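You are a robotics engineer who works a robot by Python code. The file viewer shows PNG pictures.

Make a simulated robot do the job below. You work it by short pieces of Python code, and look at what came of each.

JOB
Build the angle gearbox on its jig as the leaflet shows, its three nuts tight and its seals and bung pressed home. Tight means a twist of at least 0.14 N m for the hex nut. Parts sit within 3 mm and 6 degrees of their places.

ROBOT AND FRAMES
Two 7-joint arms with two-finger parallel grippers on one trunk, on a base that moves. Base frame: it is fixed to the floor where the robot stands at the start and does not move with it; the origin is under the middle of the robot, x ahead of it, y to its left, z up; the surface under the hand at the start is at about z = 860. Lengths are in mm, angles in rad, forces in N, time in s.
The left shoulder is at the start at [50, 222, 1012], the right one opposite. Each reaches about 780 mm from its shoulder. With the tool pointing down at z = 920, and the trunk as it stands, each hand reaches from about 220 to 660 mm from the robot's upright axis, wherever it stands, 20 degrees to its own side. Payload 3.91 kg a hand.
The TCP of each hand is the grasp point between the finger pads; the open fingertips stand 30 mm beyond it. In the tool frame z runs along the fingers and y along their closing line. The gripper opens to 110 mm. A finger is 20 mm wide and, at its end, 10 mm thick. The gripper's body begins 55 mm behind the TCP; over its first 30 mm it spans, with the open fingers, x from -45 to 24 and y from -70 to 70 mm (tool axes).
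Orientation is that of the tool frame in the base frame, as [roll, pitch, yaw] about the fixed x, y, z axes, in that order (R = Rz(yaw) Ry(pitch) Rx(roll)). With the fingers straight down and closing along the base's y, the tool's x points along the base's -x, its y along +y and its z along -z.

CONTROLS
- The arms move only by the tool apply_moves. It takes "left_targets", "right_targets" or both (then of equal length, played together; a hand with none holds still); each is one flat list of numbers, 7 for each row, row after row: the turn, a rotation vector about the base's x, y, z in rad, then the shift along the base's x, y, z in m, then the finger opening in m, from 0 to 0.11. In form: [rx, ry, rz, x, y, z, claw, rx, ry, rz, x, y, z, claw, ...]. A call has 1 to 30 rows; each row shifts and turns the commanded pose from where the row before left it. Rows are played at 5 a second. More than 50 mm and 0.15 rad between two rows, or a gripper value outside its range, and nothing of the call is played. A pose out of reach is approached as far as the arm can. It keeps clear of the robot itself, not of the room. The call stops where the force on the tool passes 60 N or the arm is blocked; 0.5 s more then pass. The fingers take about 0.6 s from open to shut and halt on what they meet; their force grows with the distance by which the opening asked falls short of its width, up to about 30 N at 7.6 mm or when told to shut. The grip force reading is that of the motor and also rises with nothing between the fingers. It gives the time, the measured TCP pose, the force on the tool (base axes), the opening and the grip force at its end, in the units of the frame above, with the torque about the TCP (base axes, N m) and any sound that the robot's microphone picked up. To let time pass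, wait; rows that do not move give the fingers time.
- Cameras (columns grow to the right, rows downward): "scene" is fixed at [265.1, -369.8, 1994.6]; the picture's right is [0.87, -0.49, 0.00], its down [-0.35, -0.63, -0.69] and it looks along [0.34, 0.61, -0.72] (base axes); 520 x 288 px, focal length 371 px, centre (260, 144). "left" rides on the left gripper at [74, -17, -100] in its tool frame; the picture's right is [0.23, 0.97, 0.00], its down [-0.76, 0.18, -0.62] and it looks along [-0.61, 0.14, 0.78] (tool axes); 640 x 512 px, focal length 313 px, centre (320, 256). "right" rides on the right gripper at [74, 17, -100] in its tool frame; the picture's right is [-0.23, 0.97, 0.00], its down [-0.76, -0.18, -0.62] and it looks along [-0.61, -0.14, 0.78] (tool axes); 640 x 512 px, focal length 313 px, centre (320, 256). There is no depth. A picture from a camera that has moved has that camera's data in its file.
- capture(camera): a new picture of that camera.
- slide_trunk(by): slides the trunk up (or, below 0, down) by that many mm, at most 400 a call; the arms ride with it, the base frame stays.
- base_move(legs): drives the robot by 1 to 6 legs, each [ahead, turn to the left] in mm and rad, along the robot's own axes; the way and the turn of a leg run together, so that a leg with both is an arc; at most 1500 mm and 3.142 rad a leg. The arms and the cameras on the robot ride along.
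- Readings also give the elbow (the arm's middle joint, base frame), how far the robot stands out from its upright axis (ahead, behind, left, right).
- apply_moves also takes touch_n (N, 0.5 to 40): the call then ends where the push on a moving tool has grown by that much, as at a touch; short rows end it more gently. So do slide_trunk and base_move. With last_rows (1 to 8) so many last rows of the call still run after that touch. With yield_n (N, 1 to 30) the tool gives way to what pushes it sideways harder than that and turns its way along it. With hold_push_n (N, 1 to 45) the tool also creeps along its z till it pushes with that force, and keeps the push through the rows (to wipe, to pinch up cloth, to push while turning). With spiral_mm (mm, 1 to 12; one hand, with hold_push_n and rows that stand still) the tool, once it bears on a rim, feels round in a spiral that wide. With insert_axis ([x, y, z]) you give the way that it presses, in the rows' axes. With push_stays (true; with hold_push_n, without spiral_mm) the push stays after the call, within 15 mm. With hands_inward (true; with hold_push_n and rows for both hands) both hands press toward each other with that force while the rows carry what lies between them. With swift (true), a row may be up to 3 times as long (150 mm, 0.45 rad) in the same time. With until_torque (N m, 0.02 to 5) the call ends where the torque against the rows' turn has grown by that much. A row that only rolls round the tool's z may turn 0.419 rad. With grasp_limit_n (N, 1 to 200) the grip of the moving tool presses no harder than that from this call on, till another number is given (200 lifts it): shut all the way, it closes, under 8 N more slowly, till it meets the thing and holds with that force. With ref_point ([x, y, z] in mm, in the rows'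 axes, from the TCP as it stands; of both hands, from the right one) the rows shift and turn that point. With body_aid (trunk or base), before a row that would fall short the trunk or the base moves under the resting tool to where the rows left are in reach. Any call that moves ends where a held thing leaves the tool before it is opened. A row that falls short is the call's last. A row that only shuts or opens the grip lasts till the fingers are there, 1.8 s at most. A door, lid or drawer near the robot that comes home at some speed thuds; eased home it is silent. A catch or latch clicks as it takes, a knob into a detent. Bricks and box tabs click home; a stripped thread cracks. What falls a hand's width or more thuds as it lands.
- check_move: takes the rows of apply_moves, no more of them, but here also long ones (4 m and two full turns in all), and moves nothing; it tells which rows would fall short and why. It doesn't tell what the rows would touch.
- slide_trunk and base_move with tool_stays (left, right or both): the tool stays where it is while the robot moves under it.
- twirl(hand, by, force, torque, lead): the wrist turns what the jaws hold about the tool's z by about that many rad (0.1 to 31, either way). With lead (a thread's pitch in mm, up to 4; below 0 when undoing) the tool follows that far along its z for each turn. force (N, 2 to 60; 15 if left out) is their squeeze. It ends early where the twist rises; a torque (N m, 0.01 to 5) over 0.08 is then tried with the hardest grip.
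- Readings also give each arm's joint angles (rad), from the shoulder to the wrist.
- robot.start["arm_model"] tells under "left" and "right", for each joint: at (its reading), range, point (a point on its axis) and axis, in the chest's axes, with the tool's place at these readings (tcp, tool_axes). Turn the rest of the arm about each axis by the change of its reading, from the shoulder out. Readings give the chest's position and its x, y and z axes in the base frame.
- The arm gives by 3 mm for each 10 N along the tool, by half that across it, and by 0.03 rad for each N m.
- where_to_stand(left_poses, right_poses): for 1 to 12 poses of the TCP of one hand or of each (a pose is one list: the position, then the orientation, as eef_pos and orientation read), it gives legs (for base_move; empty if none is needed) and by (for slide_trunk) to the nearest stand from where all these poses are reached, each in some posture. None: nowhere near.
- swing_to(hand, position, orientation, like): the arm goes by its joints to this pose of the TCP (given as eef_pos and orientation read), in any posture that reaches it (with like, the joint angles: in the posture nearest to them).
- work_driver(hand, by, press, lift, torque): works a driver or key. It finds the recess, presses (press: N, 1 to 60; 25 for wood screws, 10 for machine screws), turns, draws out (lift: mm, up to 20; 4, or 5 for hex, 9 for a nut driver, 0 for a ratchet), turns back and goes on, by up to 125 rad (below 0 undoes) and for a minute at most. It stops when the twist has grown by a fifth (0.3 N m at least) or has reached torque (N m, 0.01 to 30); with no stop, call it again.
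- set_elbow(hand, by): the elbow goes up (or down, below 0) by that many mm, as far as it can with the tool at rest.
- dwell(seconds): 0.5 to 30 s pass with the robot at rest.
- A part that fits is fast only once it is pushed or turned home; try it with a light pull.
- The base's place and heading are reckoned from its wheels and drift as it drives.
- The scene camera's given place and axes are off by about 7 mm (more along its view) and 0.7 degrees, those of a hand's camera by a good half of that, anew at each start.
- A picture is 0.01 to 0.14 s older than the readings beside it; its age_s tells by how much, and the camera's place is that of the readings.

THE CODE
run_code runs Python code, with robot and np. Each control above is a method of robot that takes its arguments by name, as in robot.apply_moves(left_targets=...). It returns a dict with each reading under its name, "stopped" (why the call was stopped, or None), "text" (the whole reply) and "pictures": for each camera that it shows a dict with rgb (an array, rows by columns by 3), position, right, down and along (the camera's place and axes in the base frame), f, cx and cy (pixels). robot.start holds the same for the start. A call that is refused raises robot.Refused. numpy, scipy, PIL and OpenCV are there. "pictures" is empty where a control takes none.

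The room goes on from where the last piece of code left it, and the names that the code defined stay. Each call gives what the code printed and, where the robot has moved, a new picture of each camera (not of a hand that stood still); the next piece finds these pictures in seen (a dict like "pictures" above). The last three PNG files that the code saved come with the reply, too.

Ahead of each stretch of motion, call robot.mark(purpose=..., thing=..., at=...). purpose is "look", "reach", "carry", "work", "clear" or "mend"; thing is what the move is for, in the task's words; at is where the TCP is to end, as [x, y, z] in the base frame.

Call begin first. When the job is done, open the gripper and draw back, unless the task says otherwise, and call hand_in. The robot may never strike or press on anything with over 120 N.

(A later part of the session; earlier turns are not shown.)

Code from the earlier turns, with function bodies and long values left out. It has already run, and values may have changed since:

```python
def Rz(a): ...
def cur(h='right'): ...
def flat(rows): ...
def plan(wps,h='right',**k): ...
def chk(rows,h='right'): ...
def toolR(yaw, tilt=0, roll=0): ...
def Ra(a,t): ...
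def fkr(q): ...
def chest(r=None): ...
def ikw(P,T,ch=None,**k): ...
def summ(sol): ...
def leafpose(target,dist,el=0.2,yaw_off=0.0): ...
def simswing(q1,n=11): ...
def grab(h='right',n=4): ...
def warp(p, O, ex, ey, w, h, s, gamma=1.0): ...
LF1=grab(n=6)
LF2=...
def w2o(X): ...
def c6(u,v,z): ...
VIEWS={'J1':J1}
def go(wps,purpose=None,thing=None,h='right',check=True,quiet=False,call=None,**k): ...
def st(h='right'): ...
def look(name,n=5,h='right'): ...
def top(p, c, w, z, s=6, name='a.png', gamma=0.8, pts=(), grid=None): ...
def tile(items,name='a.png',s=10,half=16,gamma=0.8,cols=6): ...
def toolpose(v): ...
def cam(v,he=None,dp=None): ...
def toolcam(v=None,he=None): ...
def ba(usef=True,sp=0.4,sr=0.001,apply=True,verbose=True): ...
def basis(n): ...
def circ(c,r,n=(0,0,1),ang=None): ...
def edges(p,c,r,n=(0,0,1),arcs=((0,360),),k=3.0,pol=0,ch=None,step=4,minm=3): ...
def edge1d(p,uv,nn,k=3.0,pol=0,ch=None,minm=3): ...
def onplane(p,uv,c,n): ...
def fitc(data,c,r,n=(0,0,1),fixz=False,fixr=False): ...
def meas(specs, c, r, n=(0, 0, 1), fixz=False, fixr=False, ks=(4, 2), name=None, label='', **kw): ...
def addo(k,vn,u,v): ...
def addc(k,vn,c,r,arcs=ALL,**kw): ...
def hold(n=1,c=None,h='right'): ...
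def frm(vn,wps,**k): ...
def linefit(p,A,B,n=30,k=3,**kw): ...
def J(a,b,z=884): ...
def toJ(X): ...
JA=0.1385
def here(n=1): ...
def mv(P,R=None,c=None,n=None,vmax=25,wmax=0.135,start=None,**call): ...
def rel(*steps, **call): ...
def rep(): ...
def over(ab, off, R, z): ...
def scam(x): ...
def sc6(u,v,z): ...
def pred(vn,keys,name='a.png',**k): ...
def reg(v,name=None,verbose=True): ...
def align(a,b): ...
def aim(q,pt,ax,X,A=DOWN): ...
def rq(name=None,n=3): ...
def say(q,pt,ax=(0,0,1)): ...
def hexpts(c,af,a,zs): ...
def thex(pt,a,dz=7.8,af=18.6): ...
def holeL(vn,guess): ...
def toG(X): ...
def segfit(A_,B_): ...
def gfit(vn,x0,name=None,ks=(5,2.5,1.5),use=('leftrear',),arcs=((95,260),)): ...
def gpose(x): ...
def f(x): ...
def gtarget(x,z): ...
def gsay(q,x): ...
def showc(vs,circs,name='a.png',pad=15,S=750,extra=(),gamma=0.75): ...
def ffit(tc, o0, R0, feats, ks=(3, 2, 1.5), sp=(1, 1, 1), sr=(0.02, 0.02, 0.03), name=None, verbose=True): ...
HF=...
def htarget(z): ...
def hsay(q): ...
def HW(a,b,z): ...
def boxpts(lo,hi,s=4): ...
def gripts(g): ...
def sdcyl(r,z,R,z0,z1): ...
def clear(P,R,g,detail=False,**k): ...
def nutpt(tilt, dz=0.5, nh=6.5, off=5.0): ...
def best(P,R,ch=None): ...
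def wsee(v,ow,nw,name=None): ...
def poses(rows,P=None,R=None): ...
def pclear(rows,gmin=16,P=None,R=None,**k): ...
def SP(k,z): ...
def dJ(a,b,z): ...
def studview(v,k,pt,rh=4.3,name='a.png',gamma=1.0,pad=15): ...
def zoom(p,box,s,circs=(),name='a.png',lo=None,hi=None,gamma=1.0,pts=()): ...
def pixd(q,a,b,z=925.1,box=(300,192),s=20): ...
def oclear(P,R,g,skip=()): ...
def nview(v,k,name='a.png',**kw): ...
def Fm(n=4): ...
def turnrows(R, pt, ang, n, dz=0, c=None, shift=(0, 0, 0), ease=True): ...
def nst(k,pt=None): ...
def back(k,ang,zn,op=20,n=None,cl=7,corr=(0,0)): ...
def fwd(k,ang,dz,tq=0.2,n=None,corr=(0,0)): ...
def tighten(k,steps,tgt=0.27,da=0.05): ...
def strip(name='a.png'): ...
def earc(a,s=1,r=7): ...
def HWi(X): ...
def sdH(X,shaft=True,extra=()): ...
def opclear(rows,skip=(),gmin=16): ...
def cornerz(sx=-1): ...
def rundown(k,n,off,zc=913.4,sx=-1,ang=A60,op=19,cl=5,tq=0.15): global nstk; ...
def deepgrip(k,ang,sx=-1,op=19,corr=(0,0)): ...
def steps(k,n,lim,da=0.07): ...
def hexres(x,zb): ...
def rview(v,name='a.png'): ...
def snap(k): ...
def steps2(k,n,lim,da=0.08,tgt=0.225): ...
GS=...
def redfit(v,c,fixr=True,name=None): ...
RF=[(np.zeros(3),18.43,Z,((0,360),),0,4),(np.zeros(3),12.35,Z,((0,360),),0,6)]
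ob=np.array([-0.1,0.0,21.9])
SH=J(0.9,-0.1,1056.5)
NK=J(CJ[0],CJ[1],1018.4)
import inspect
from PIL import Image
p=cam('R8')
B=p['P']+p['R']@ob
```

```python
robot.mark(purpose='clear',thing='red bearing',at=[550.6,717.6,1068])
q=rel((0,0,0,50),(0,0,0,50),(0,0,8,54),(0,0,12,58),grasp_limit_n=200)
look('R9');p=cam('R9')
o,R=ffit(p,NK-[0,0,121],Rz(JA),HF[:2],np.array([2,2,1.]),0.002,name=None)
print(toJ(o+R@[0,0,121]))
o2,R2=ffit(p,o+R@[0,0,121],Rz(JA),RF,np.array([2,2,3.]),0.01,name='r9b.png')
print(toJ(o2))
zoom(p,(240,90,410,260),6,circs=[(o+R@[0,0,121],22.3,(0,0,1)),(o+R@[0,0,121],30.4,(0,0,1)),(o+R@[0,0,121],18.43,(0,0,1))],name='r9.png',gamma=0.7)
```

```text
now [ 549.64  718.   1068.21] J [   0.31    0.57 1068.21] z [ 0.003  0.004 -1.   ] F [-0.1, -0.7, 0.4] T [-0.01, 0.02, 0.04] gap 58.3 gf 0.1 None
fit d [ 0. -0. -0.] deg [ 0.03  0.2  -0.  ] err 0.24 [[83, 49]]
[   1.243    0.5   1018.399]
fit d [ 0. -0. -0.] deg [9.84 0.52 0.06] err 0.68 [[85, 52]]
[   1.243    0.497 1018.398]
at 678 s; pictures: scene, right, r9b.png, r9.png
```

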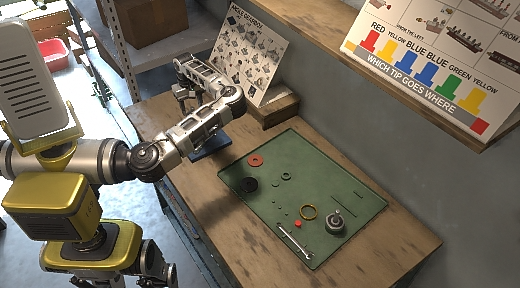

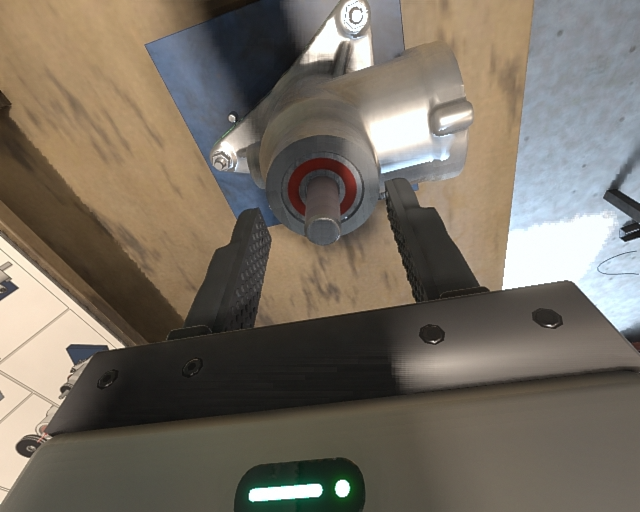

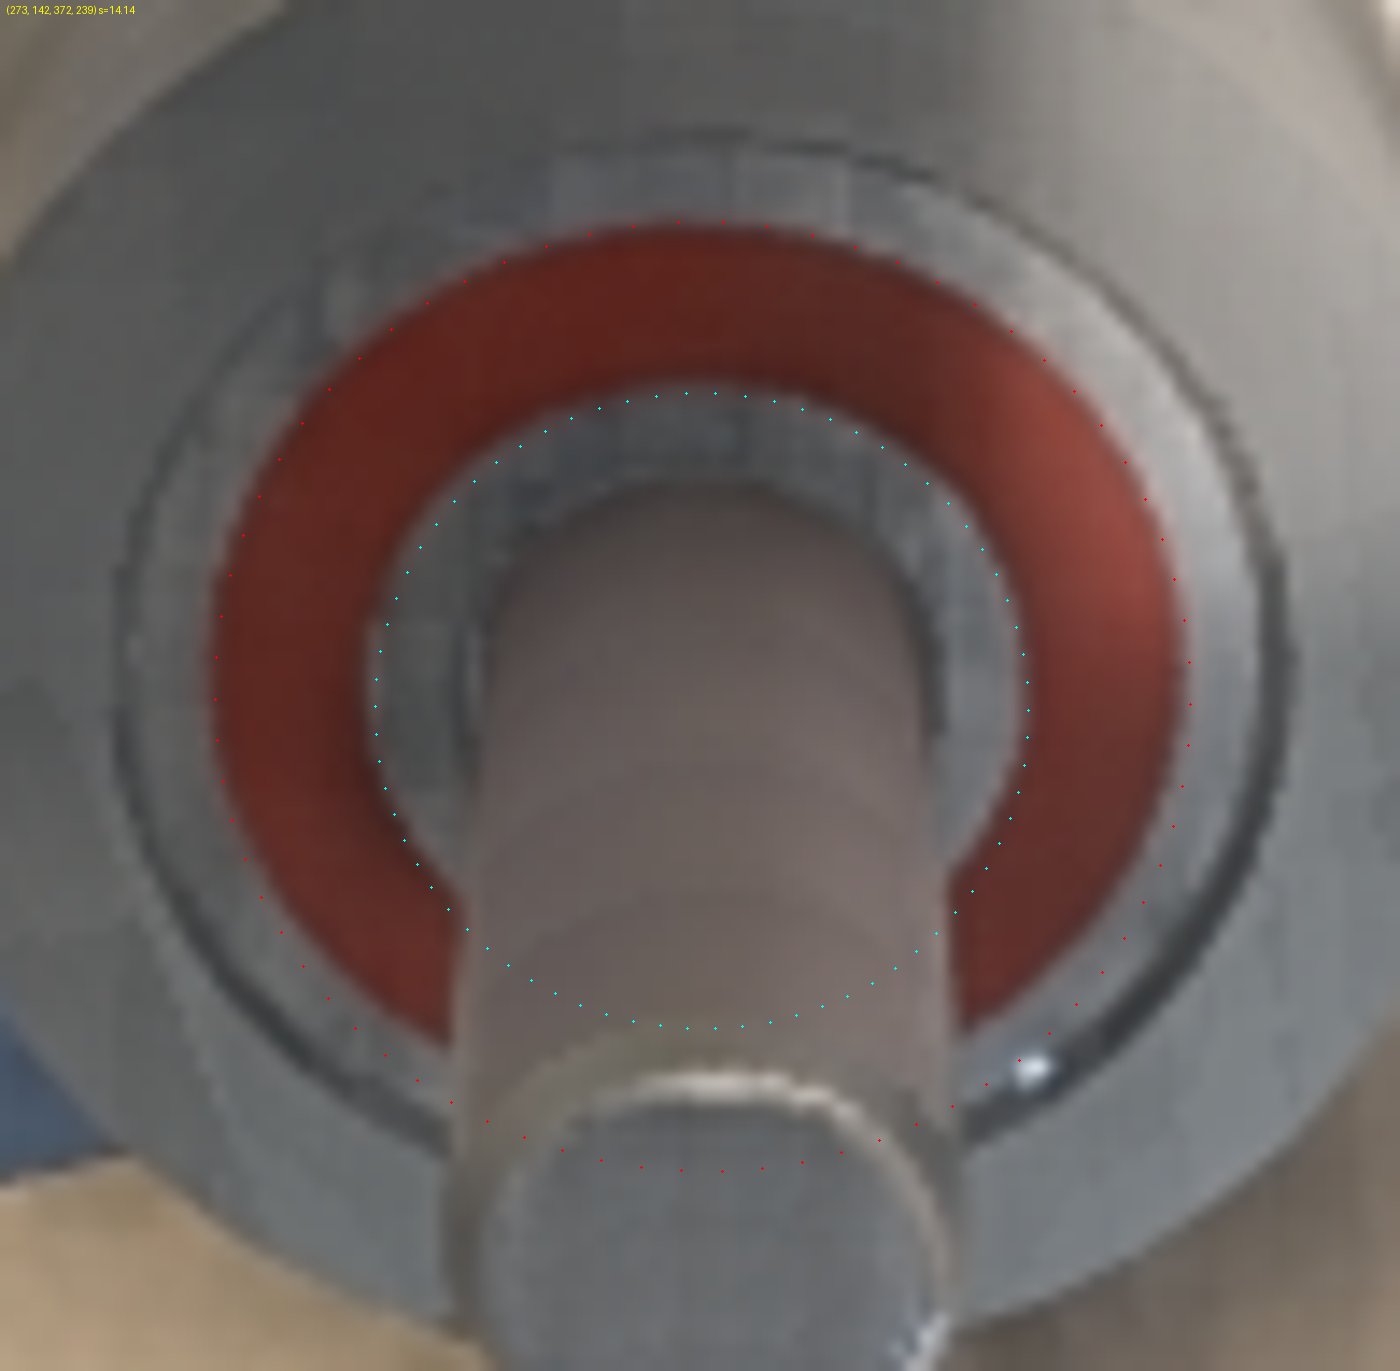

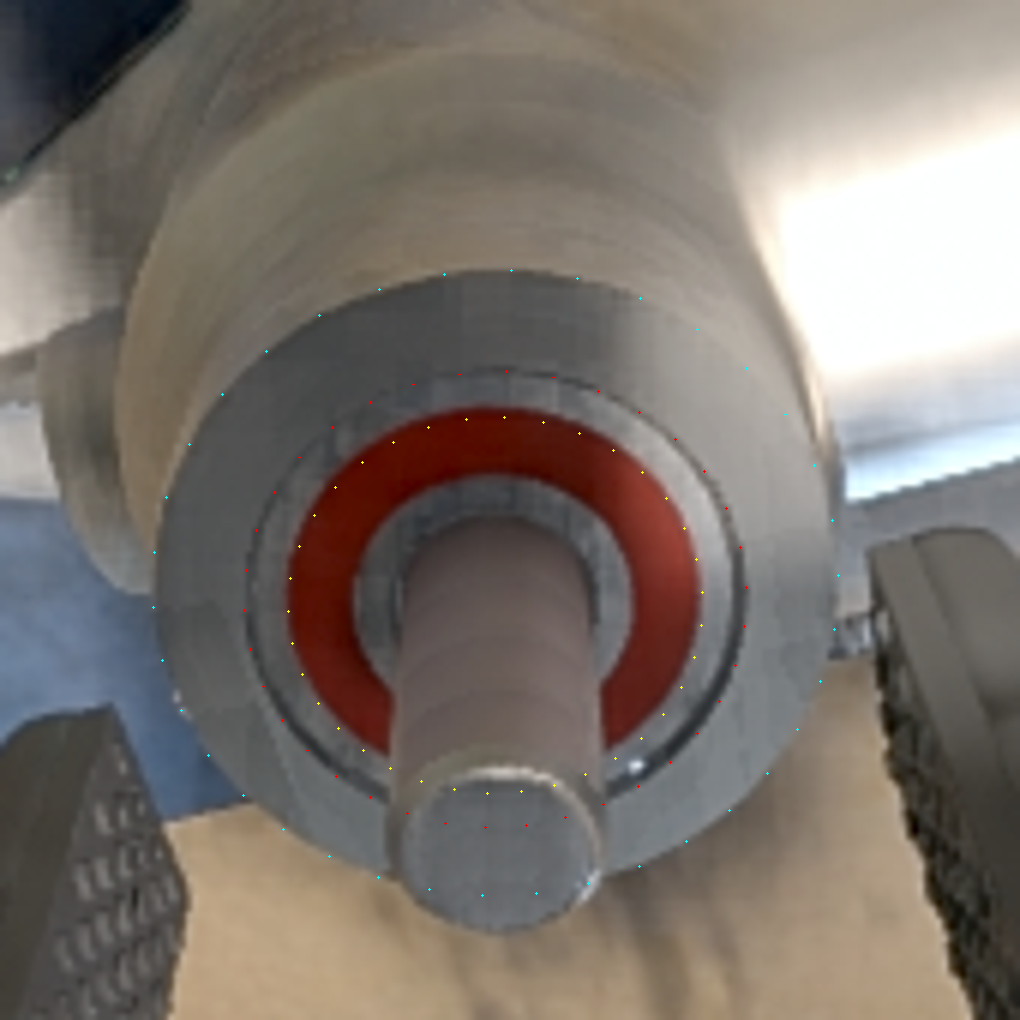

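```python
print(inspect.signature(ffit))
p=cam('R9')
c,r=meas([(p,((0,360),))],NK,30.45,fixz=True,ks=(3,1.5),label='neck')
c1,r1=meas([(p,((0,360),))],c,22.0,fixz=True,ks=(2,1.2),label='gap')
cr=redfit(p,c-[0,0,1],name='r9c.png')
print(toJ(c),toJ(cr))
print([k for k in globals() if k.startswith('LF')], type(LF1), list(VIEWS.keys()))
```

```text
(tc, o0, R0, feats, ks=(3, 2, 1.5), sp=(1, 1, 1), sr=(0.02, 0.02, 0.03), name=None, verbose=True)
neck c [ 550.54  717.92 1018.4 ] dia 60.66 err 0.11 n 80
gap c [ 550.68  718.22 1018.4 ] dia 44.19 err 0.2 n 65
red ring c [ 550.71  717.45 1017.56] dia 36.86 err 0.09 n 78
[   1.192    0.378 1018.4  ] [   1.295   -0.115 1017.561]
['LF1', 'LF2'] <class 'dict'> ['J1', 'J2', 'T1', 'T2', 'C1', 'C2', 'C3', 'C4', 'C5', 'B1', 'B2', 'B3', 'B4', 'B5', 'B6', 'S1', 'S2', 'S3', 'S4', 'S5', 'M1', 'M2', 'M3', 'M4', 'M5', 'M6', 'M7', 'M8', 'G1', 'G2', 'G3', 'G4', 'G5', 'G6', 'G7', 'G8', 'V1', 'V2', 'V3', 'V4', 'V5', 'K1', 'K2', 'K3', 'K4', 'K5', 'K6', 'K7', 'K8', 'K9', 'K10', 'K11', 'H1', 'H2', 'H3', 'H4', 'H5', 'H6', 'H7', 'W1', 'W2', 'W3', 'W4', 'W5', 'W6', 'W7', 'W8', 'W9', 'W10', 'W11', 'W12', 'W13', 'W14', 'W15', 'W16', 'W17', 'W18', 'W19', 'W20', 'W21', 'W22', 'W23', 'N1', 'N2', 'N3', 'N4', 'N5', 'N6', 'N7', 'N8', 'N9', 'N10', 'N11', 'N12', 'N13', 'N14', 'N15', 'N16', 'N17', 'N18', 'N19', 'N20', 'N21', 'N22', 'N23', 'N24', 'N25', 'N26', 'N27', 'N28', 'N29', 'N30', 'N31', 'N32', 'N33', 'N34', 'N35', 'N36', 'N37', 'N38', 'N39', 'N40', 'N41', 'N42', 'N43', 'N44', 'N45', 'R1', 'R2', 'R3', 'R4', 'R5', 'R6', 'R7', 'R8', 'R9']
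at 678 s; pictures: r9c.png
```

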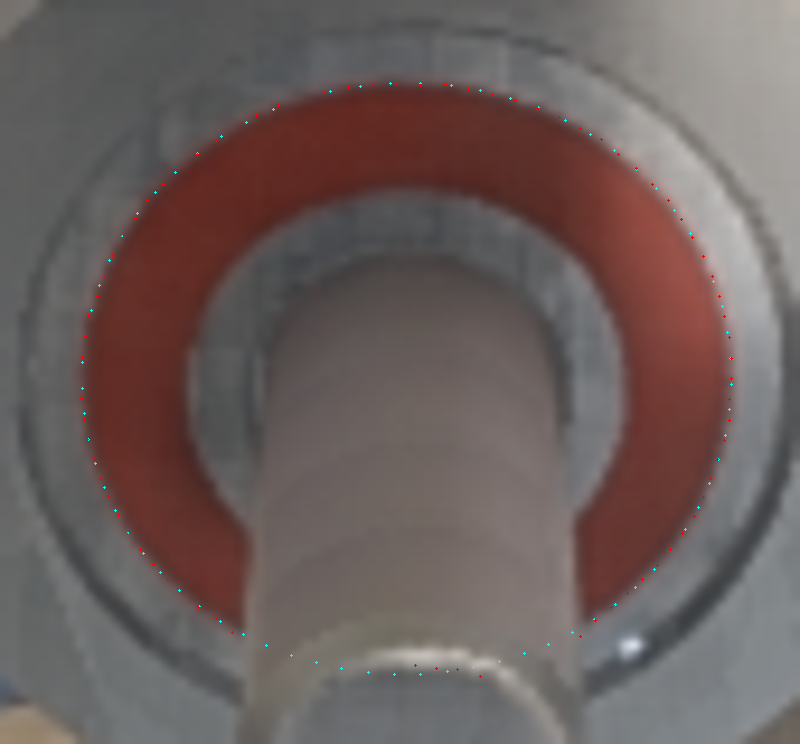

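```python
print(LF1.keys(), LF1['rgb'].shape)
Image.fromarray(LF1['rgb'].astype(np.uint8)).resize((1920,1536),Image.LANCZOS).save('lf1.png')
Image.fromarray(LF2['rgb'].astype(np.uint8)).resize((1920,1536),Image.LANCZOS).save('lf2.png')
showc(['R1','R2','R3'],[(GS,33.8,(0,0,1))],'gs.png',S=620,pad=20,gamma=0.5)
```

```text
dict_keys(['position', 'right', 'down', 'along', 'f', 'cx', 'cy', 'age_s', 'rgb', 'P', 'R']) (512, 640, 3)
at 678 s; pictures: lf1.png, lf2.png, gs.png
```

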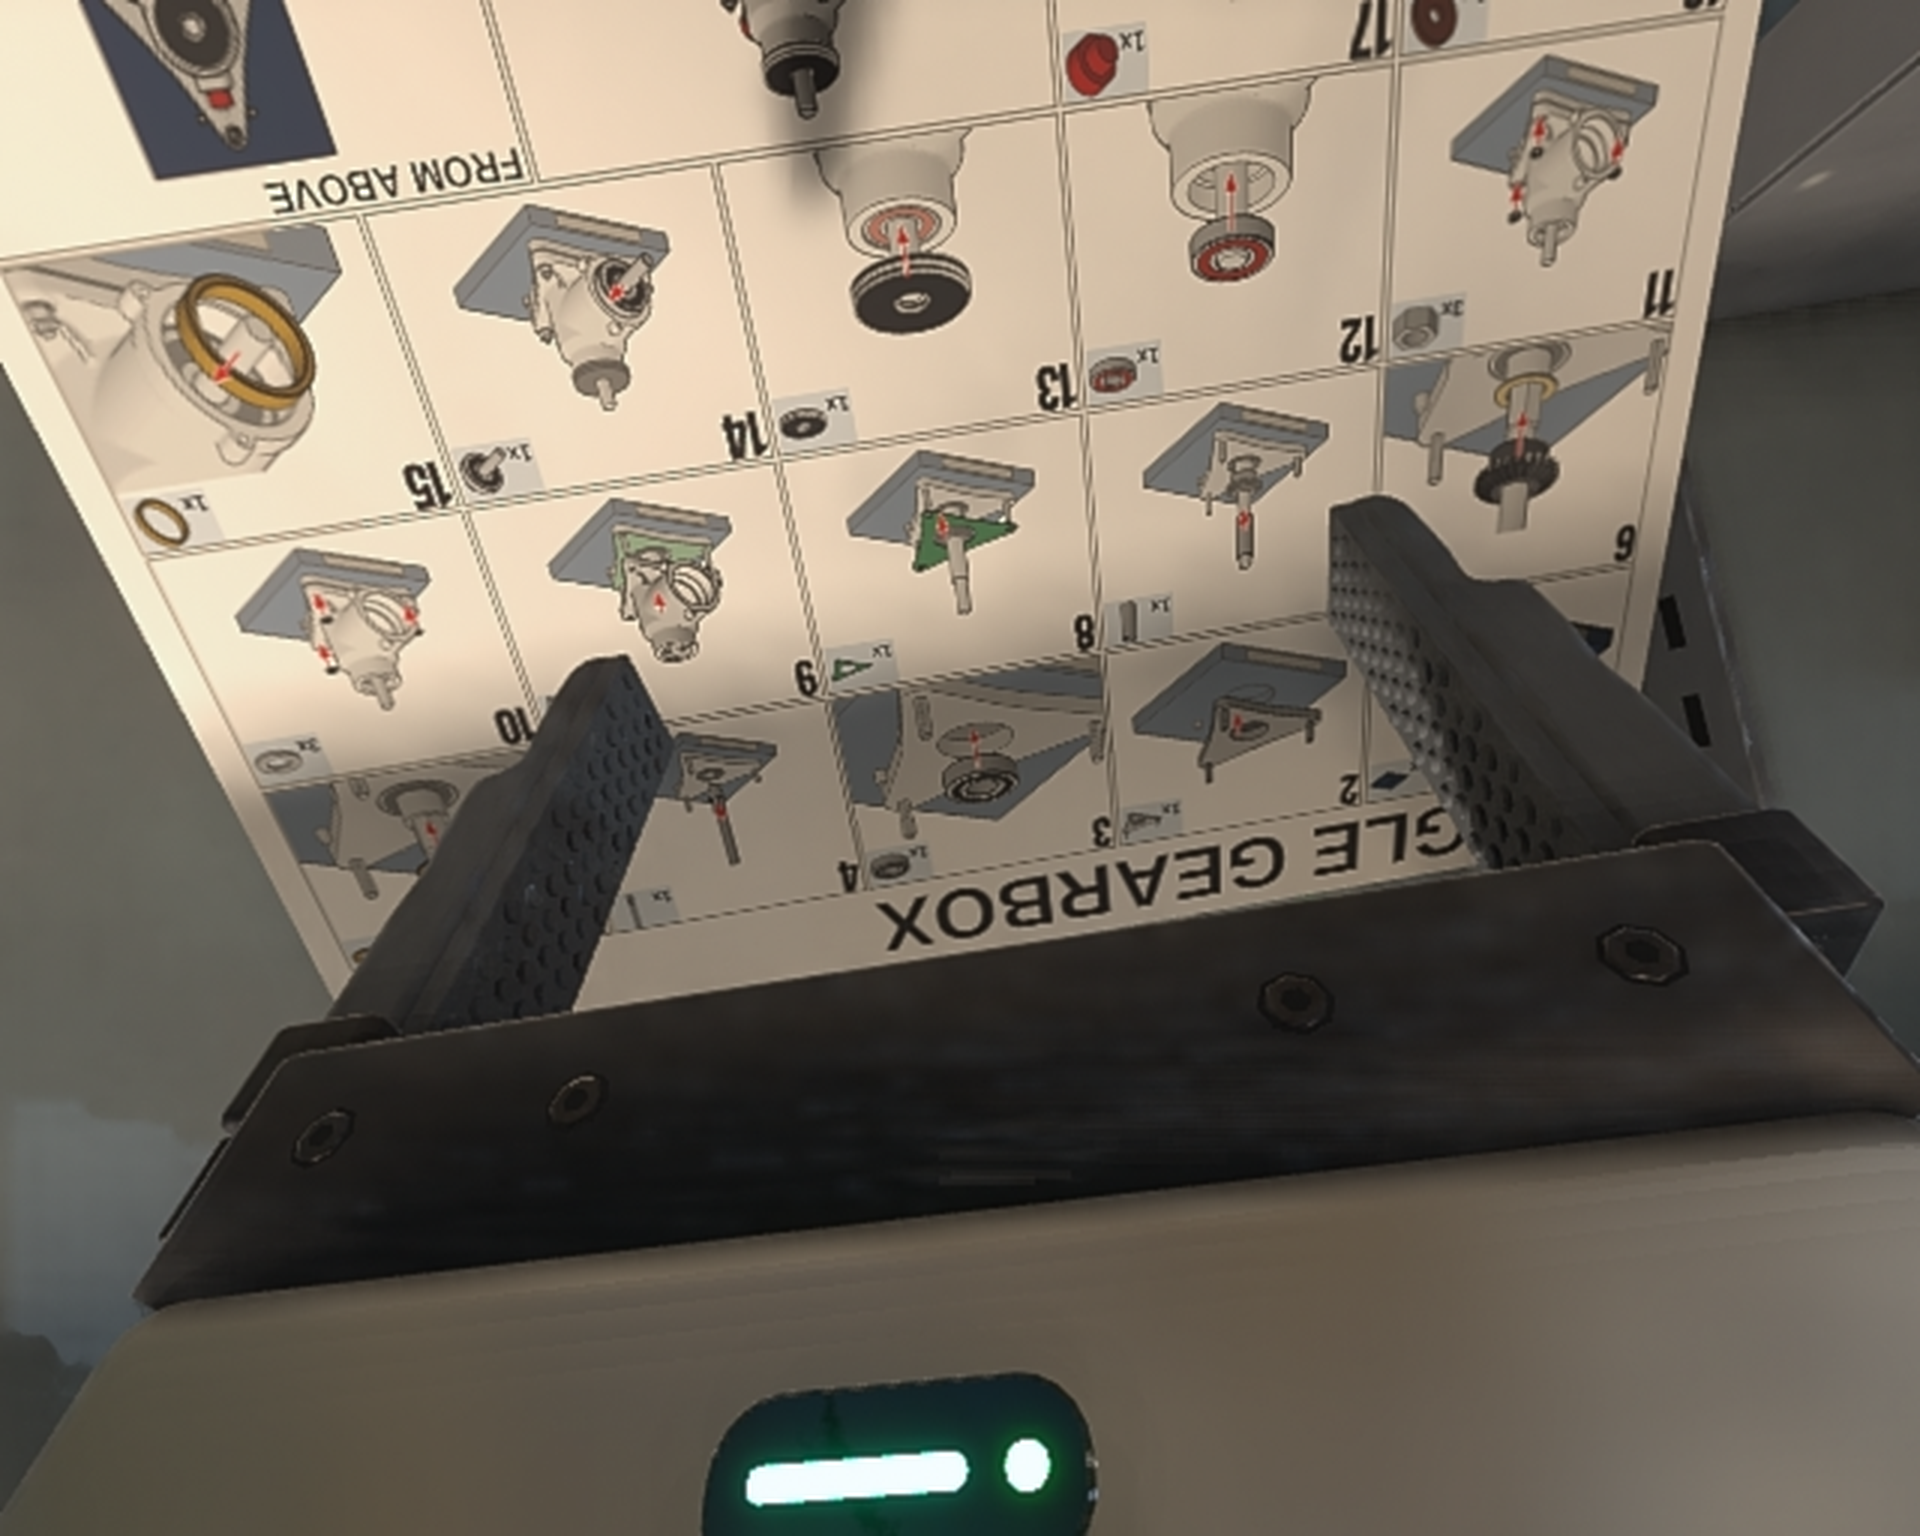

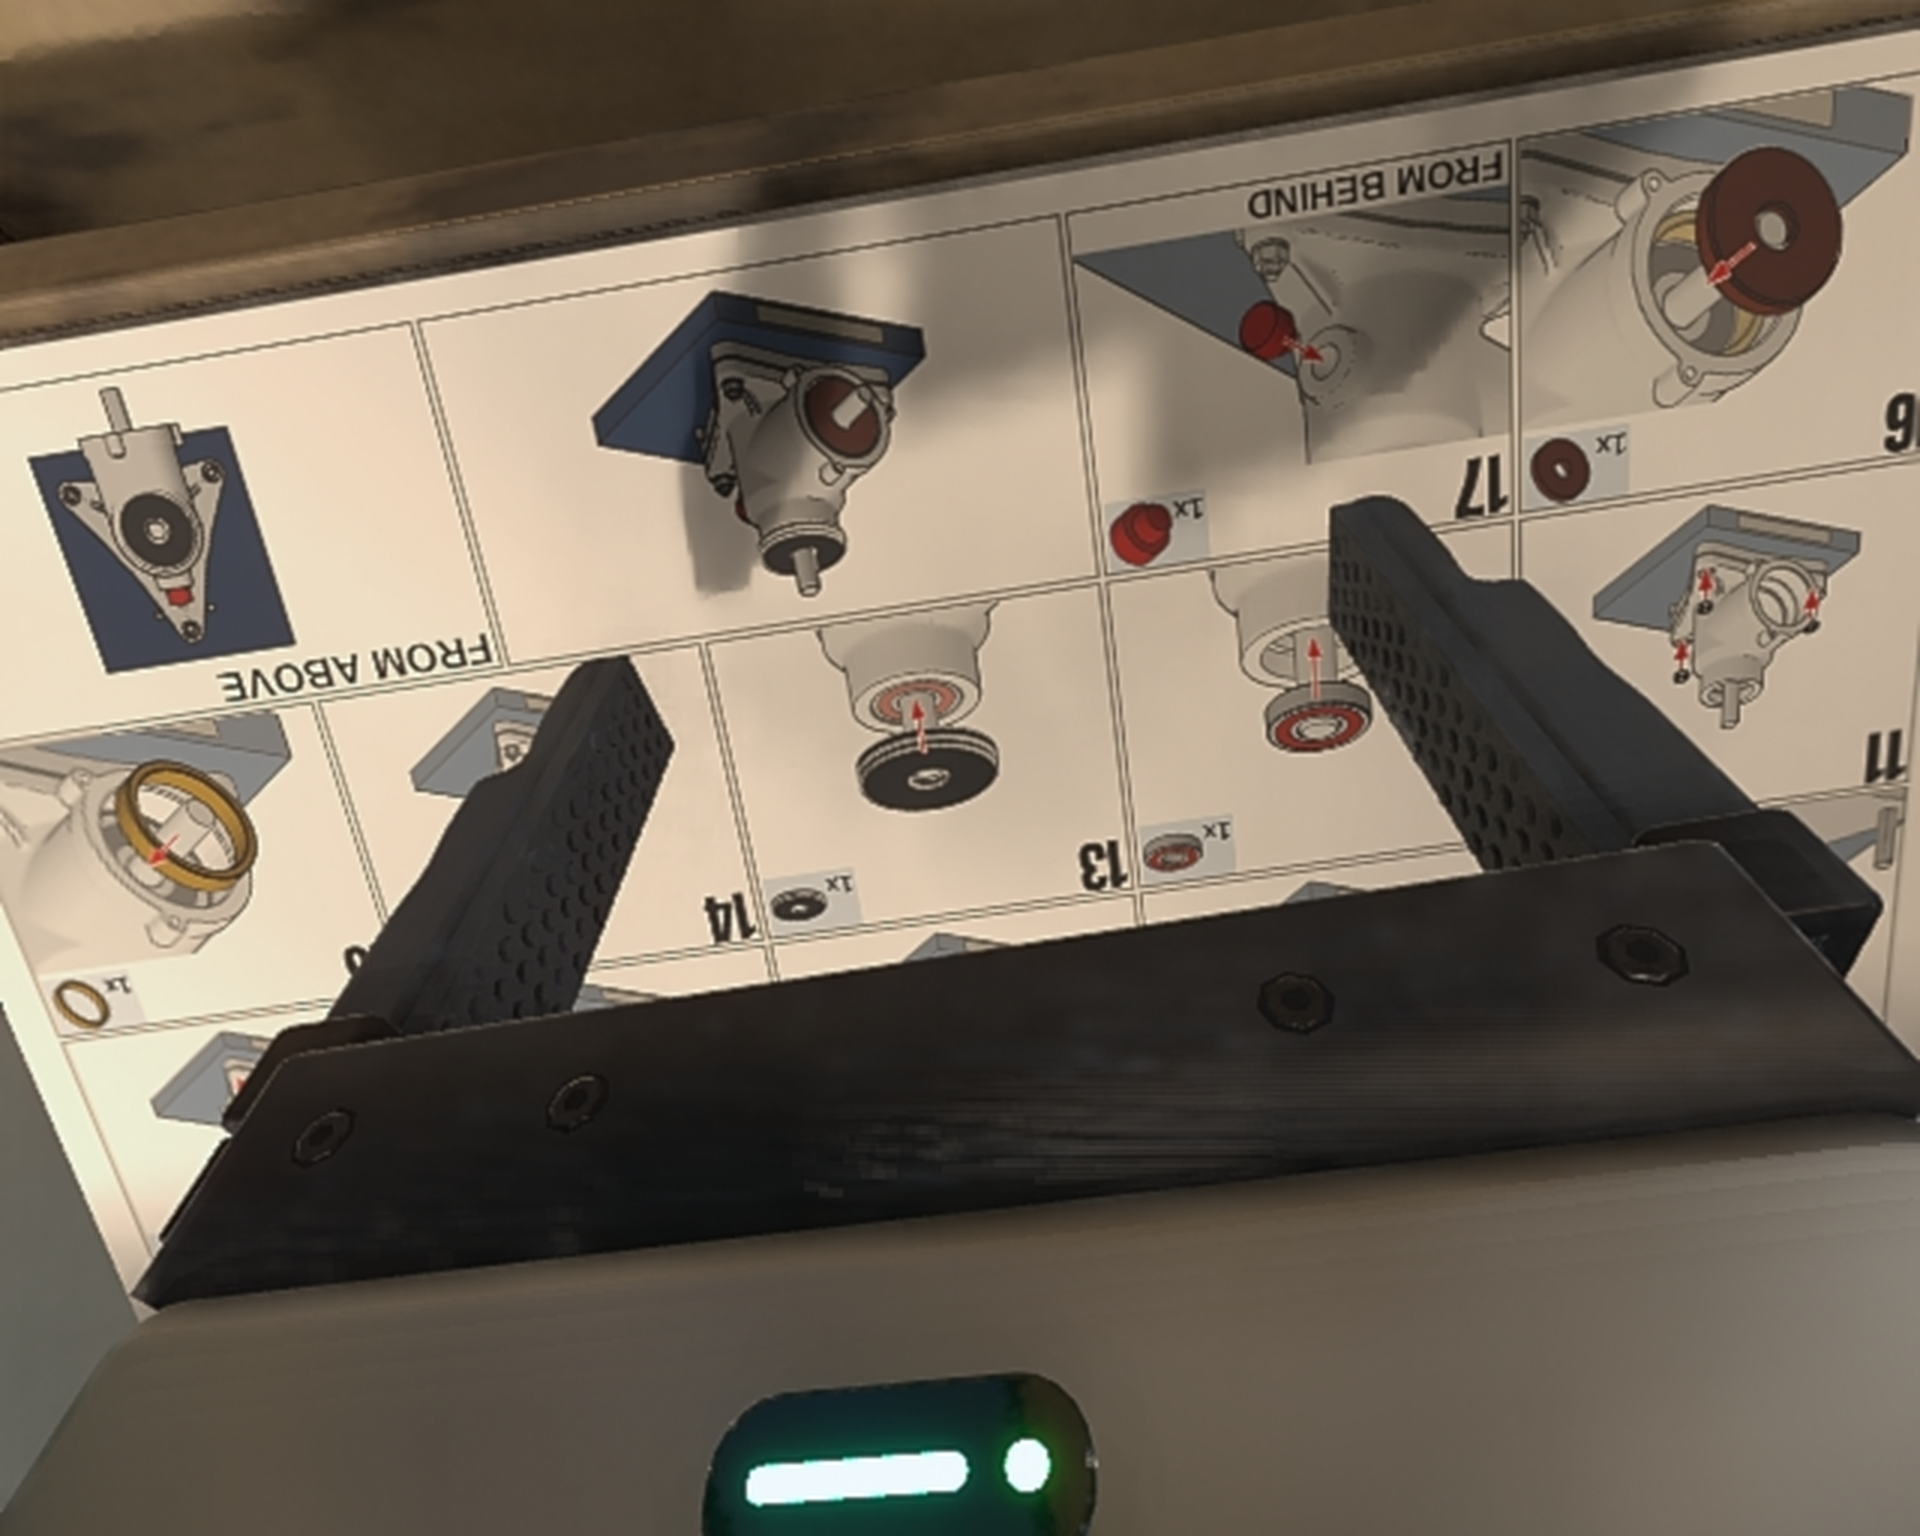

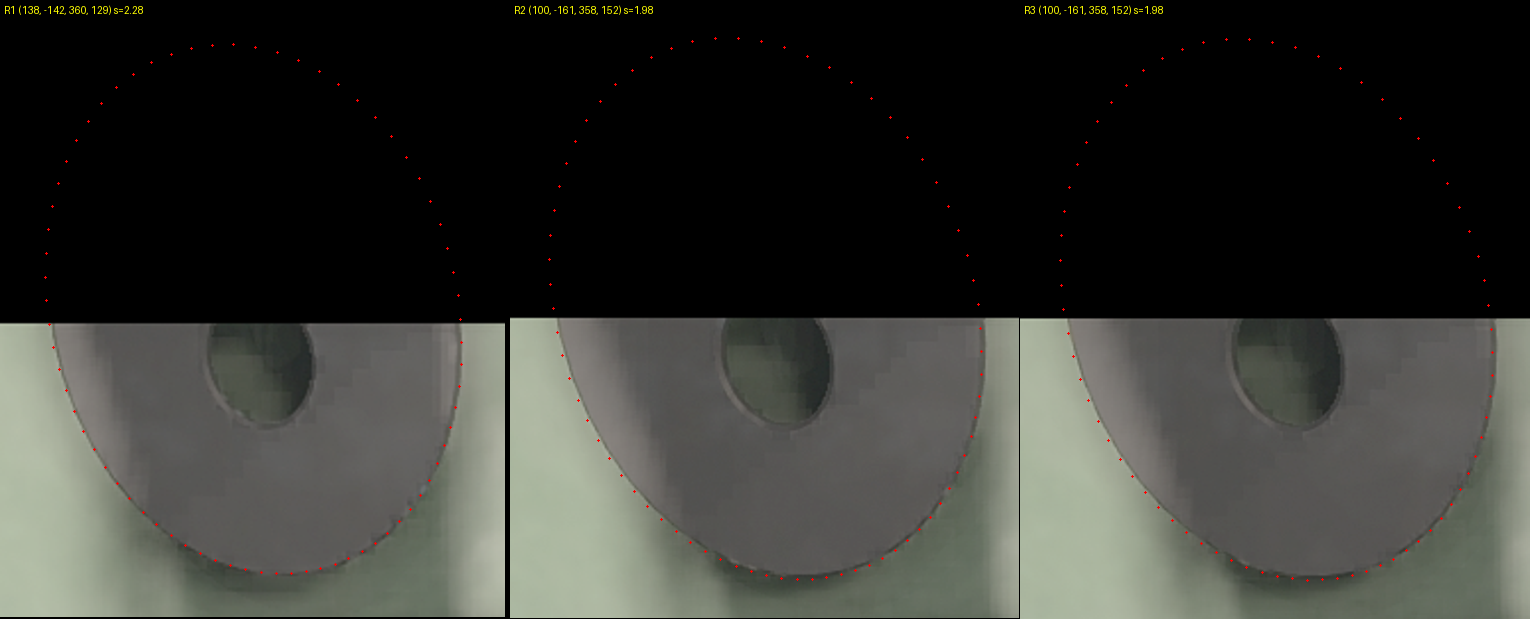

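```python
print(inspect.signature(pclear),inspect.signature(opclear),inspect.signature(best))
Rg=toolR(np.radians(100),0)
P0,R0_=cur()
wps=[(P0+[3,-45,12],None,66),([620,500,1040],Rg,78),([GS[0],GS[1],960],Rg,78),([GS[0],GS[1],925],Rg,78)]
rows=plan(wps);print(pclear(rows,2));chk(rows)
print(best(np.array([GS[0],GS[1],895.5]),Rg))
```

```text
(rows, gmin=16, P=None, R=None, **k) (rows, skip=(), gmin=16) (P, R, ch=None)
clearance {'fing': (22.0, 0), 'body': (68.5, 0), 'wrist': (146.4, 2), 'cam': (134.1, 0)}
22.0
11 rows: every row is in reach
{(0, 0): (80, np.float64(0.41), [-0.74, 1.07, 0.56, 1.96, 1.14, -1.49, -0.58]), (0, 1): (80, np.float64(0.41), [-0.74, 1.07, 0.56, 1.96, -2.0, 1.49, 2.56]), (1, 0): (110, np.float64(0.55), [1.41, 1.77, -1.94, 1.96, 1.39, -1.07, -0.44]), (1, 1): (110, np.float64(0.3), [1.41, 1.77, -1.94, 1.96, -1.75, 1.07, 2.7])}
at 678 s; pictures: scene
```

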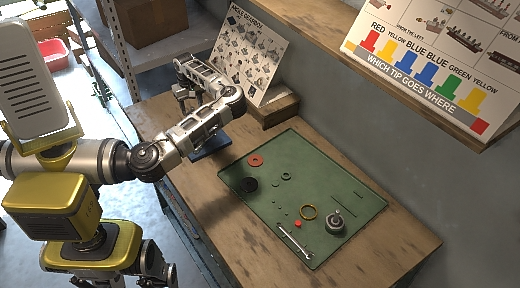

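```python
wps=[(P0+[3,-45,12],None,66),([620,500,1040],Rg,78),([GS[0],GS[1],960],Rg,78),([GS[0],GS[1],918],Rg,78)]
robot.mark(purpose='reach',thing='grey seal',at=[float(GS[0]),float(GS[1]),895.5])
go(wps)
look('Q1');p=cam('Q1');print(p['P'],p['R'][:,2])
c,r=meas([(p,((0,360),))],GS,33.85,fixz=True,ks=(3,1.5),label='seal',name='q1.png')
c2,r2=meas([(p,((0,360),))],GS,9.0,fixz=True,ks=(3,1.5),label='bore',name='q1b.png')
```

```text
11 rows: every row is in reach
stop: None t 680.3 P [643.8, 417.8, 917.4] z [-0.006 -0.001 -1.   ] y [-0.985 -0.174  0.007] F [0.1, 0.5, -1.0] T [0.01, 0.01, -0.01] gap 77.4 gf 0.0 
   q [1.698, 1.826, -2.091, 1.986, 1.379, -1.227, -0.471] elb [549.0, 165.3, 1207.3] chest z 1226.6
   > right joints allow a turn about the tool's z of: [3.491, -2.443]
[643.133 417.392 918.215] [-0.007 -0.002 -1.   ]
seal c [643.25 417.03 874.54] dia 67.68 err 0.24 n 84
bore c [643.21 416.99 874.54] dia 17.72 err 0.34 n 84
at 680 s; pictures: scene, right, q1.png, q1b.png
```

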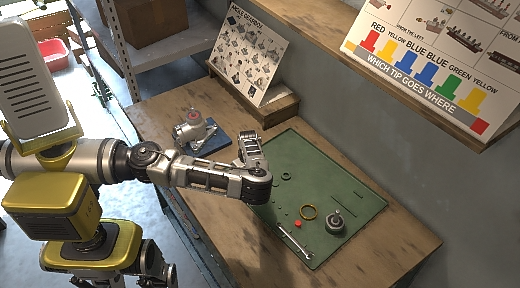

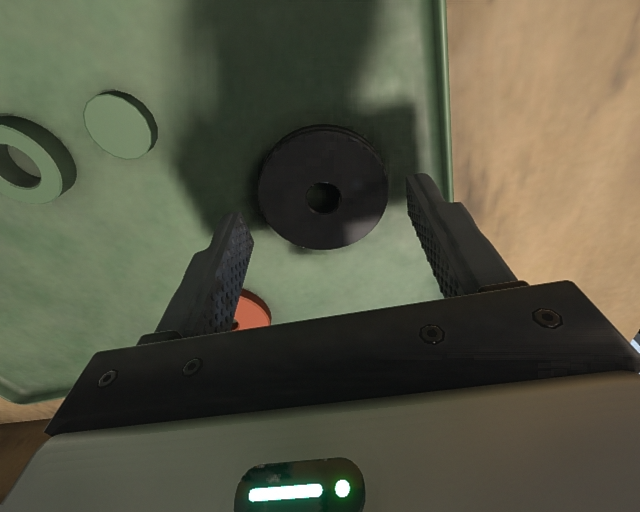

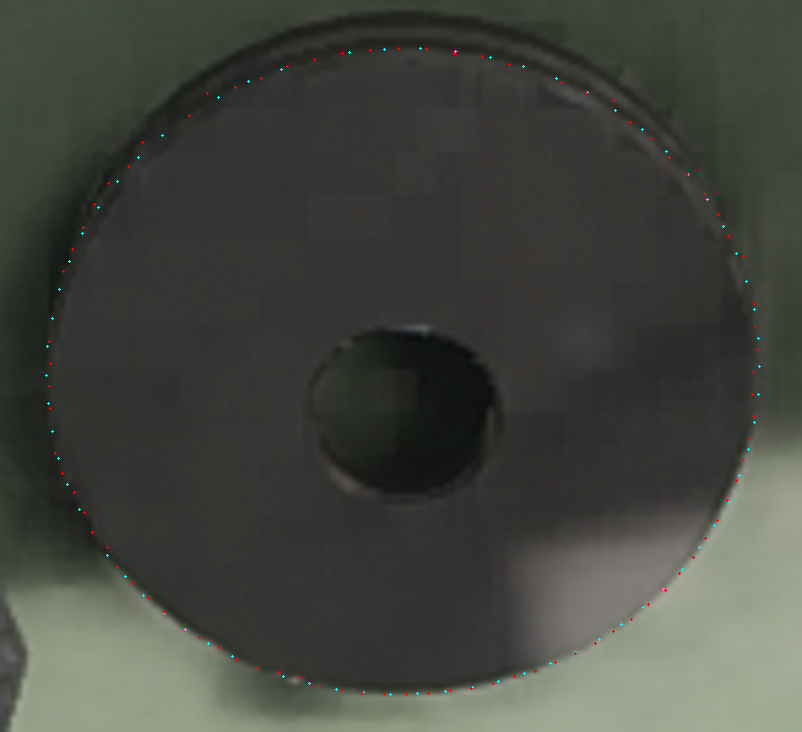

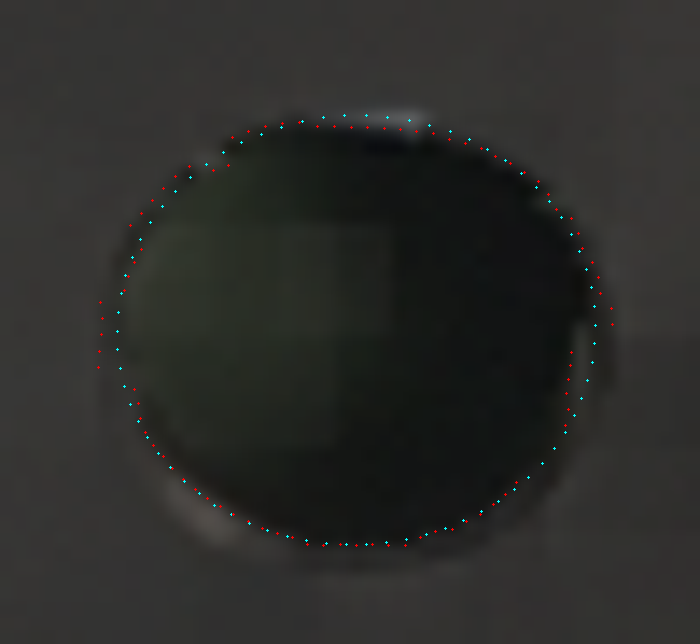

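```python
q=mv([643.3,417.0,895.8],Rg,78,vmax=12,touch_n=5)
look('Q2');p=cam('Q2')
c,r=meas([(p,((0,360),))],c,33.85,fixr=True,ks=(3,1.5),label='seal',name='q2.png')
print('in tool',(p['R'].T@(c-p['P'])).round(2))
```

```text
now [644.65 416.94 895.82] J [  52.85 -310.72  895.82] z [ 0.005  0.    -1.   ] F [0.0, 0.1, -0.5] T [0.03, -0.01, 0.03] gap 77.4 None
seal c [644.58 416.57 874.23] dia 67.7 err 0.14 n 86
in tool [ 0.34  0.25 21.59]
at 682 s; pictures: scene, right, q2.png
```

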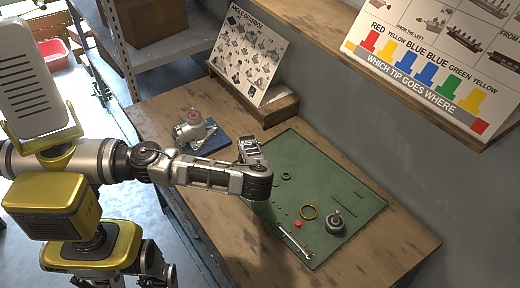

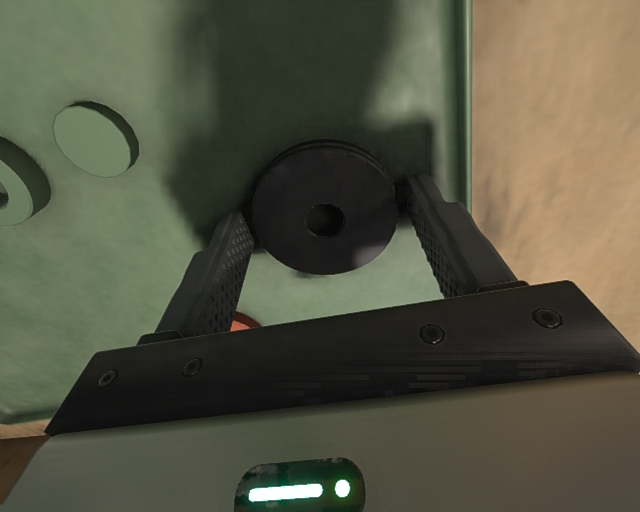

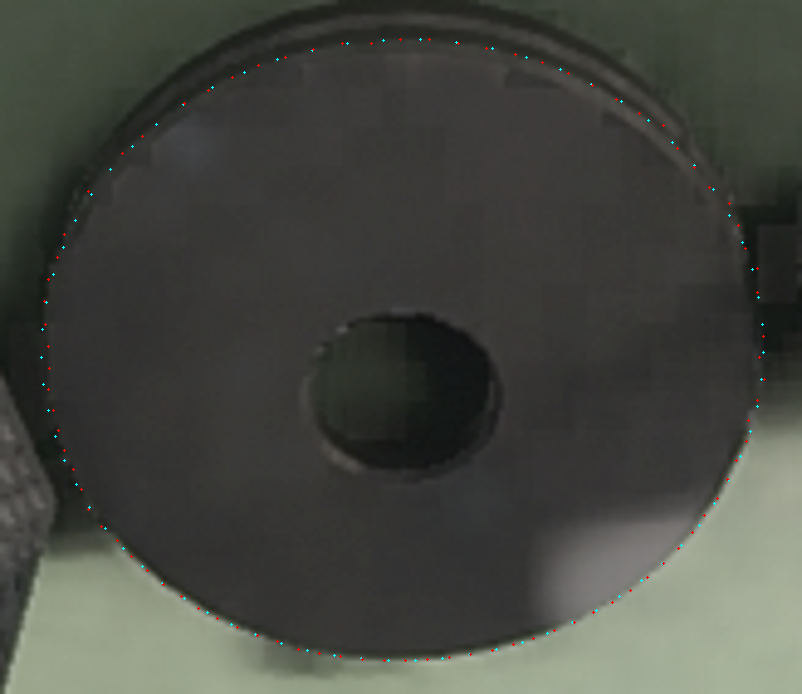

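```python
q=rel((0,0,0,0),(0,0,0,0),grasp_limit_n=25)
look('Q3');p=cam('Q3')
c,r=meas([(p,((0,360),))],c,33.85,fixr=True,ks=(3,1.5),label='seal',name='q3.png')
og=p['R'].T@(c-p['P']);print('in tool',og.round(2))
```

```text
now [644.68 416.91 895.82] J [  52.88 -310.75  895.82] z [ 0.005  0.002 -1.   ] F [0.2, 0.2, 1.0] T [-0.01, -0.02, -0.01] gap 67.5 gf 23.6 None
seal c [644.85 416.6  874.52] dia 67.7 err 0.17 n 84
in tool [ 0.35 -0.01 21.3 ]
at 683 s; pictures: scene, right, q3.png
```

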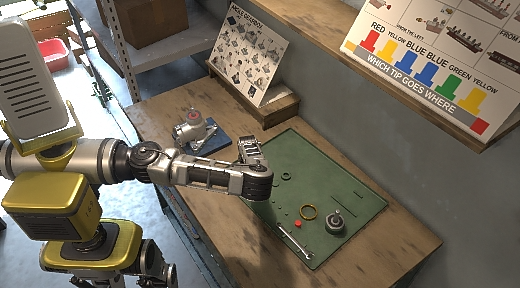

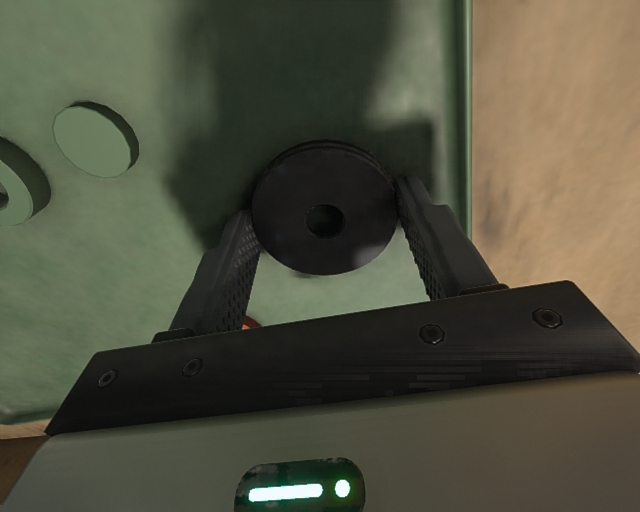

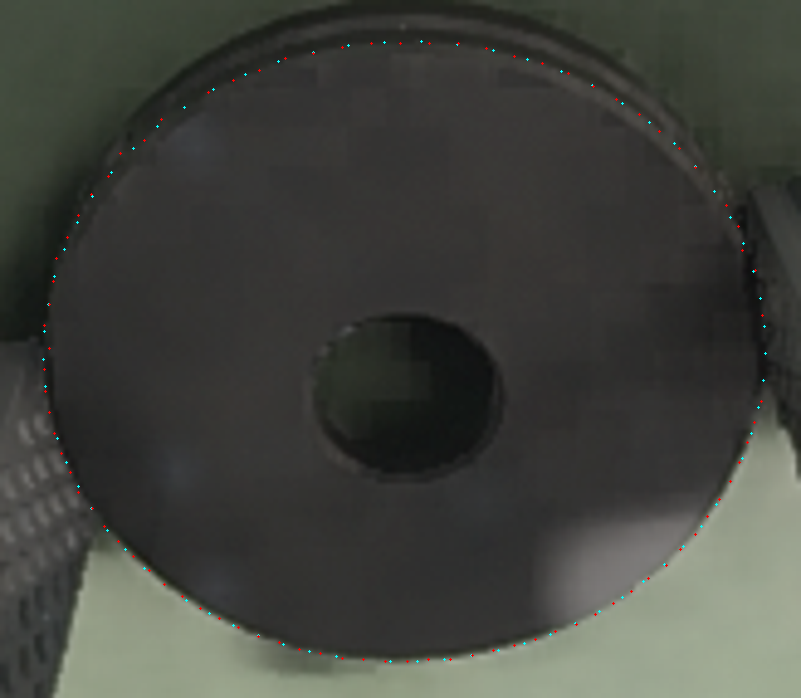

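```python
P0,R0_=cur()
Rb=toolR(np.radians(96),0)
wps=[(P0+[0,0,50],None,None),([615,520,1060],Rb,None),([570,640,1108],Rb,None),([550.4,717.6,1104],Rb,None),([550.4,717.6,1096],Rb,None)]
rows=plan(wps,blend=25)
for P,R,c_ in [(x[0],x[1],None) for x in poses(rows)]: print(P.round(1))
robot.mark(purpose='carry',thing='grey seal',at=[550.4,717.6,1043.])
go(wps,blend=25)
look('Q4');p=cam('Q4')
c,r=meas([(p,((0,360),))],p['P']+p['R']@og,33.85,fixr=True,ks=(3,1.5),label='seal')
print('in tool',(p['R'].T@(c-p['P'])).round(2),'J',toJ(c).round(2))
zoom(p,(230,100,420,290),6,circs=[(SH,7.1,(0,0,1)),(NK,30.4,(0,0,1)),(c,33.85,(0,0,1))],name='q4.png',gamma=0.6)
```

```text
[645.1 416.2 905.7]
[645.1 416.2 915.7]
[643.9 420.5 934. ]
[642.6 424.7 952.2]
[639.1 437.  967.1]
[635.5 449.2 982.1]
[631.7 462.4 996.6]
[ 627.9  475.7 1011.2]
[ 624.   488.9 1025.7]
[ 620.2  502.1 1040.2]
[ 615.4  516.9 1052. ]
[ 610.5  531.7 1063.8]
[ 604.1  549.  1071.1]
[ 597.6  566.4 1078.5]
[ 591.   583.9 1085.6]
[ 584.5  601.5 1092.6]
[ 578.1  619.2 1098.6]
[ 571.7  637.  1104.5]
[ 566.4  656.  1105.4]
[ 561.2  675.  1106.2]
[ 556.5  693.5 1104.4]
[ 551.8  712.1 1102.6]
[ 551.1  714.9 1099.3]
[ 550.4  717.6 1096. ]
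12 rows: every row is in reach
stop: None t 685.3 P [549.7, 718.2, 1095.7] z [ 0.002 -0.002 -1.   ] y [-0.995 -0.104 -0.002] F [-1.0, 0.7, 0.3] T [-0.01, -0.01, 0.04] gap 67.5 gf 23.5 
   q [1.864, 0.84, -1.792, 1.607, 1.765, -1.566, 0.14] elb [599.2, 435.1, 1284.7] chest z 1226.1
   > right joints allow a turn about the tool's z of: [2.793, -3.142]
seal c [ 548.81  716.77 1075.73] dia 67.7 err 0.36 n 79
in tool [ 1.55  0.32 20.24] J [  -0.68   -0.53 1075.73]
at 685 s; pictures: scene, right, q4.png
```

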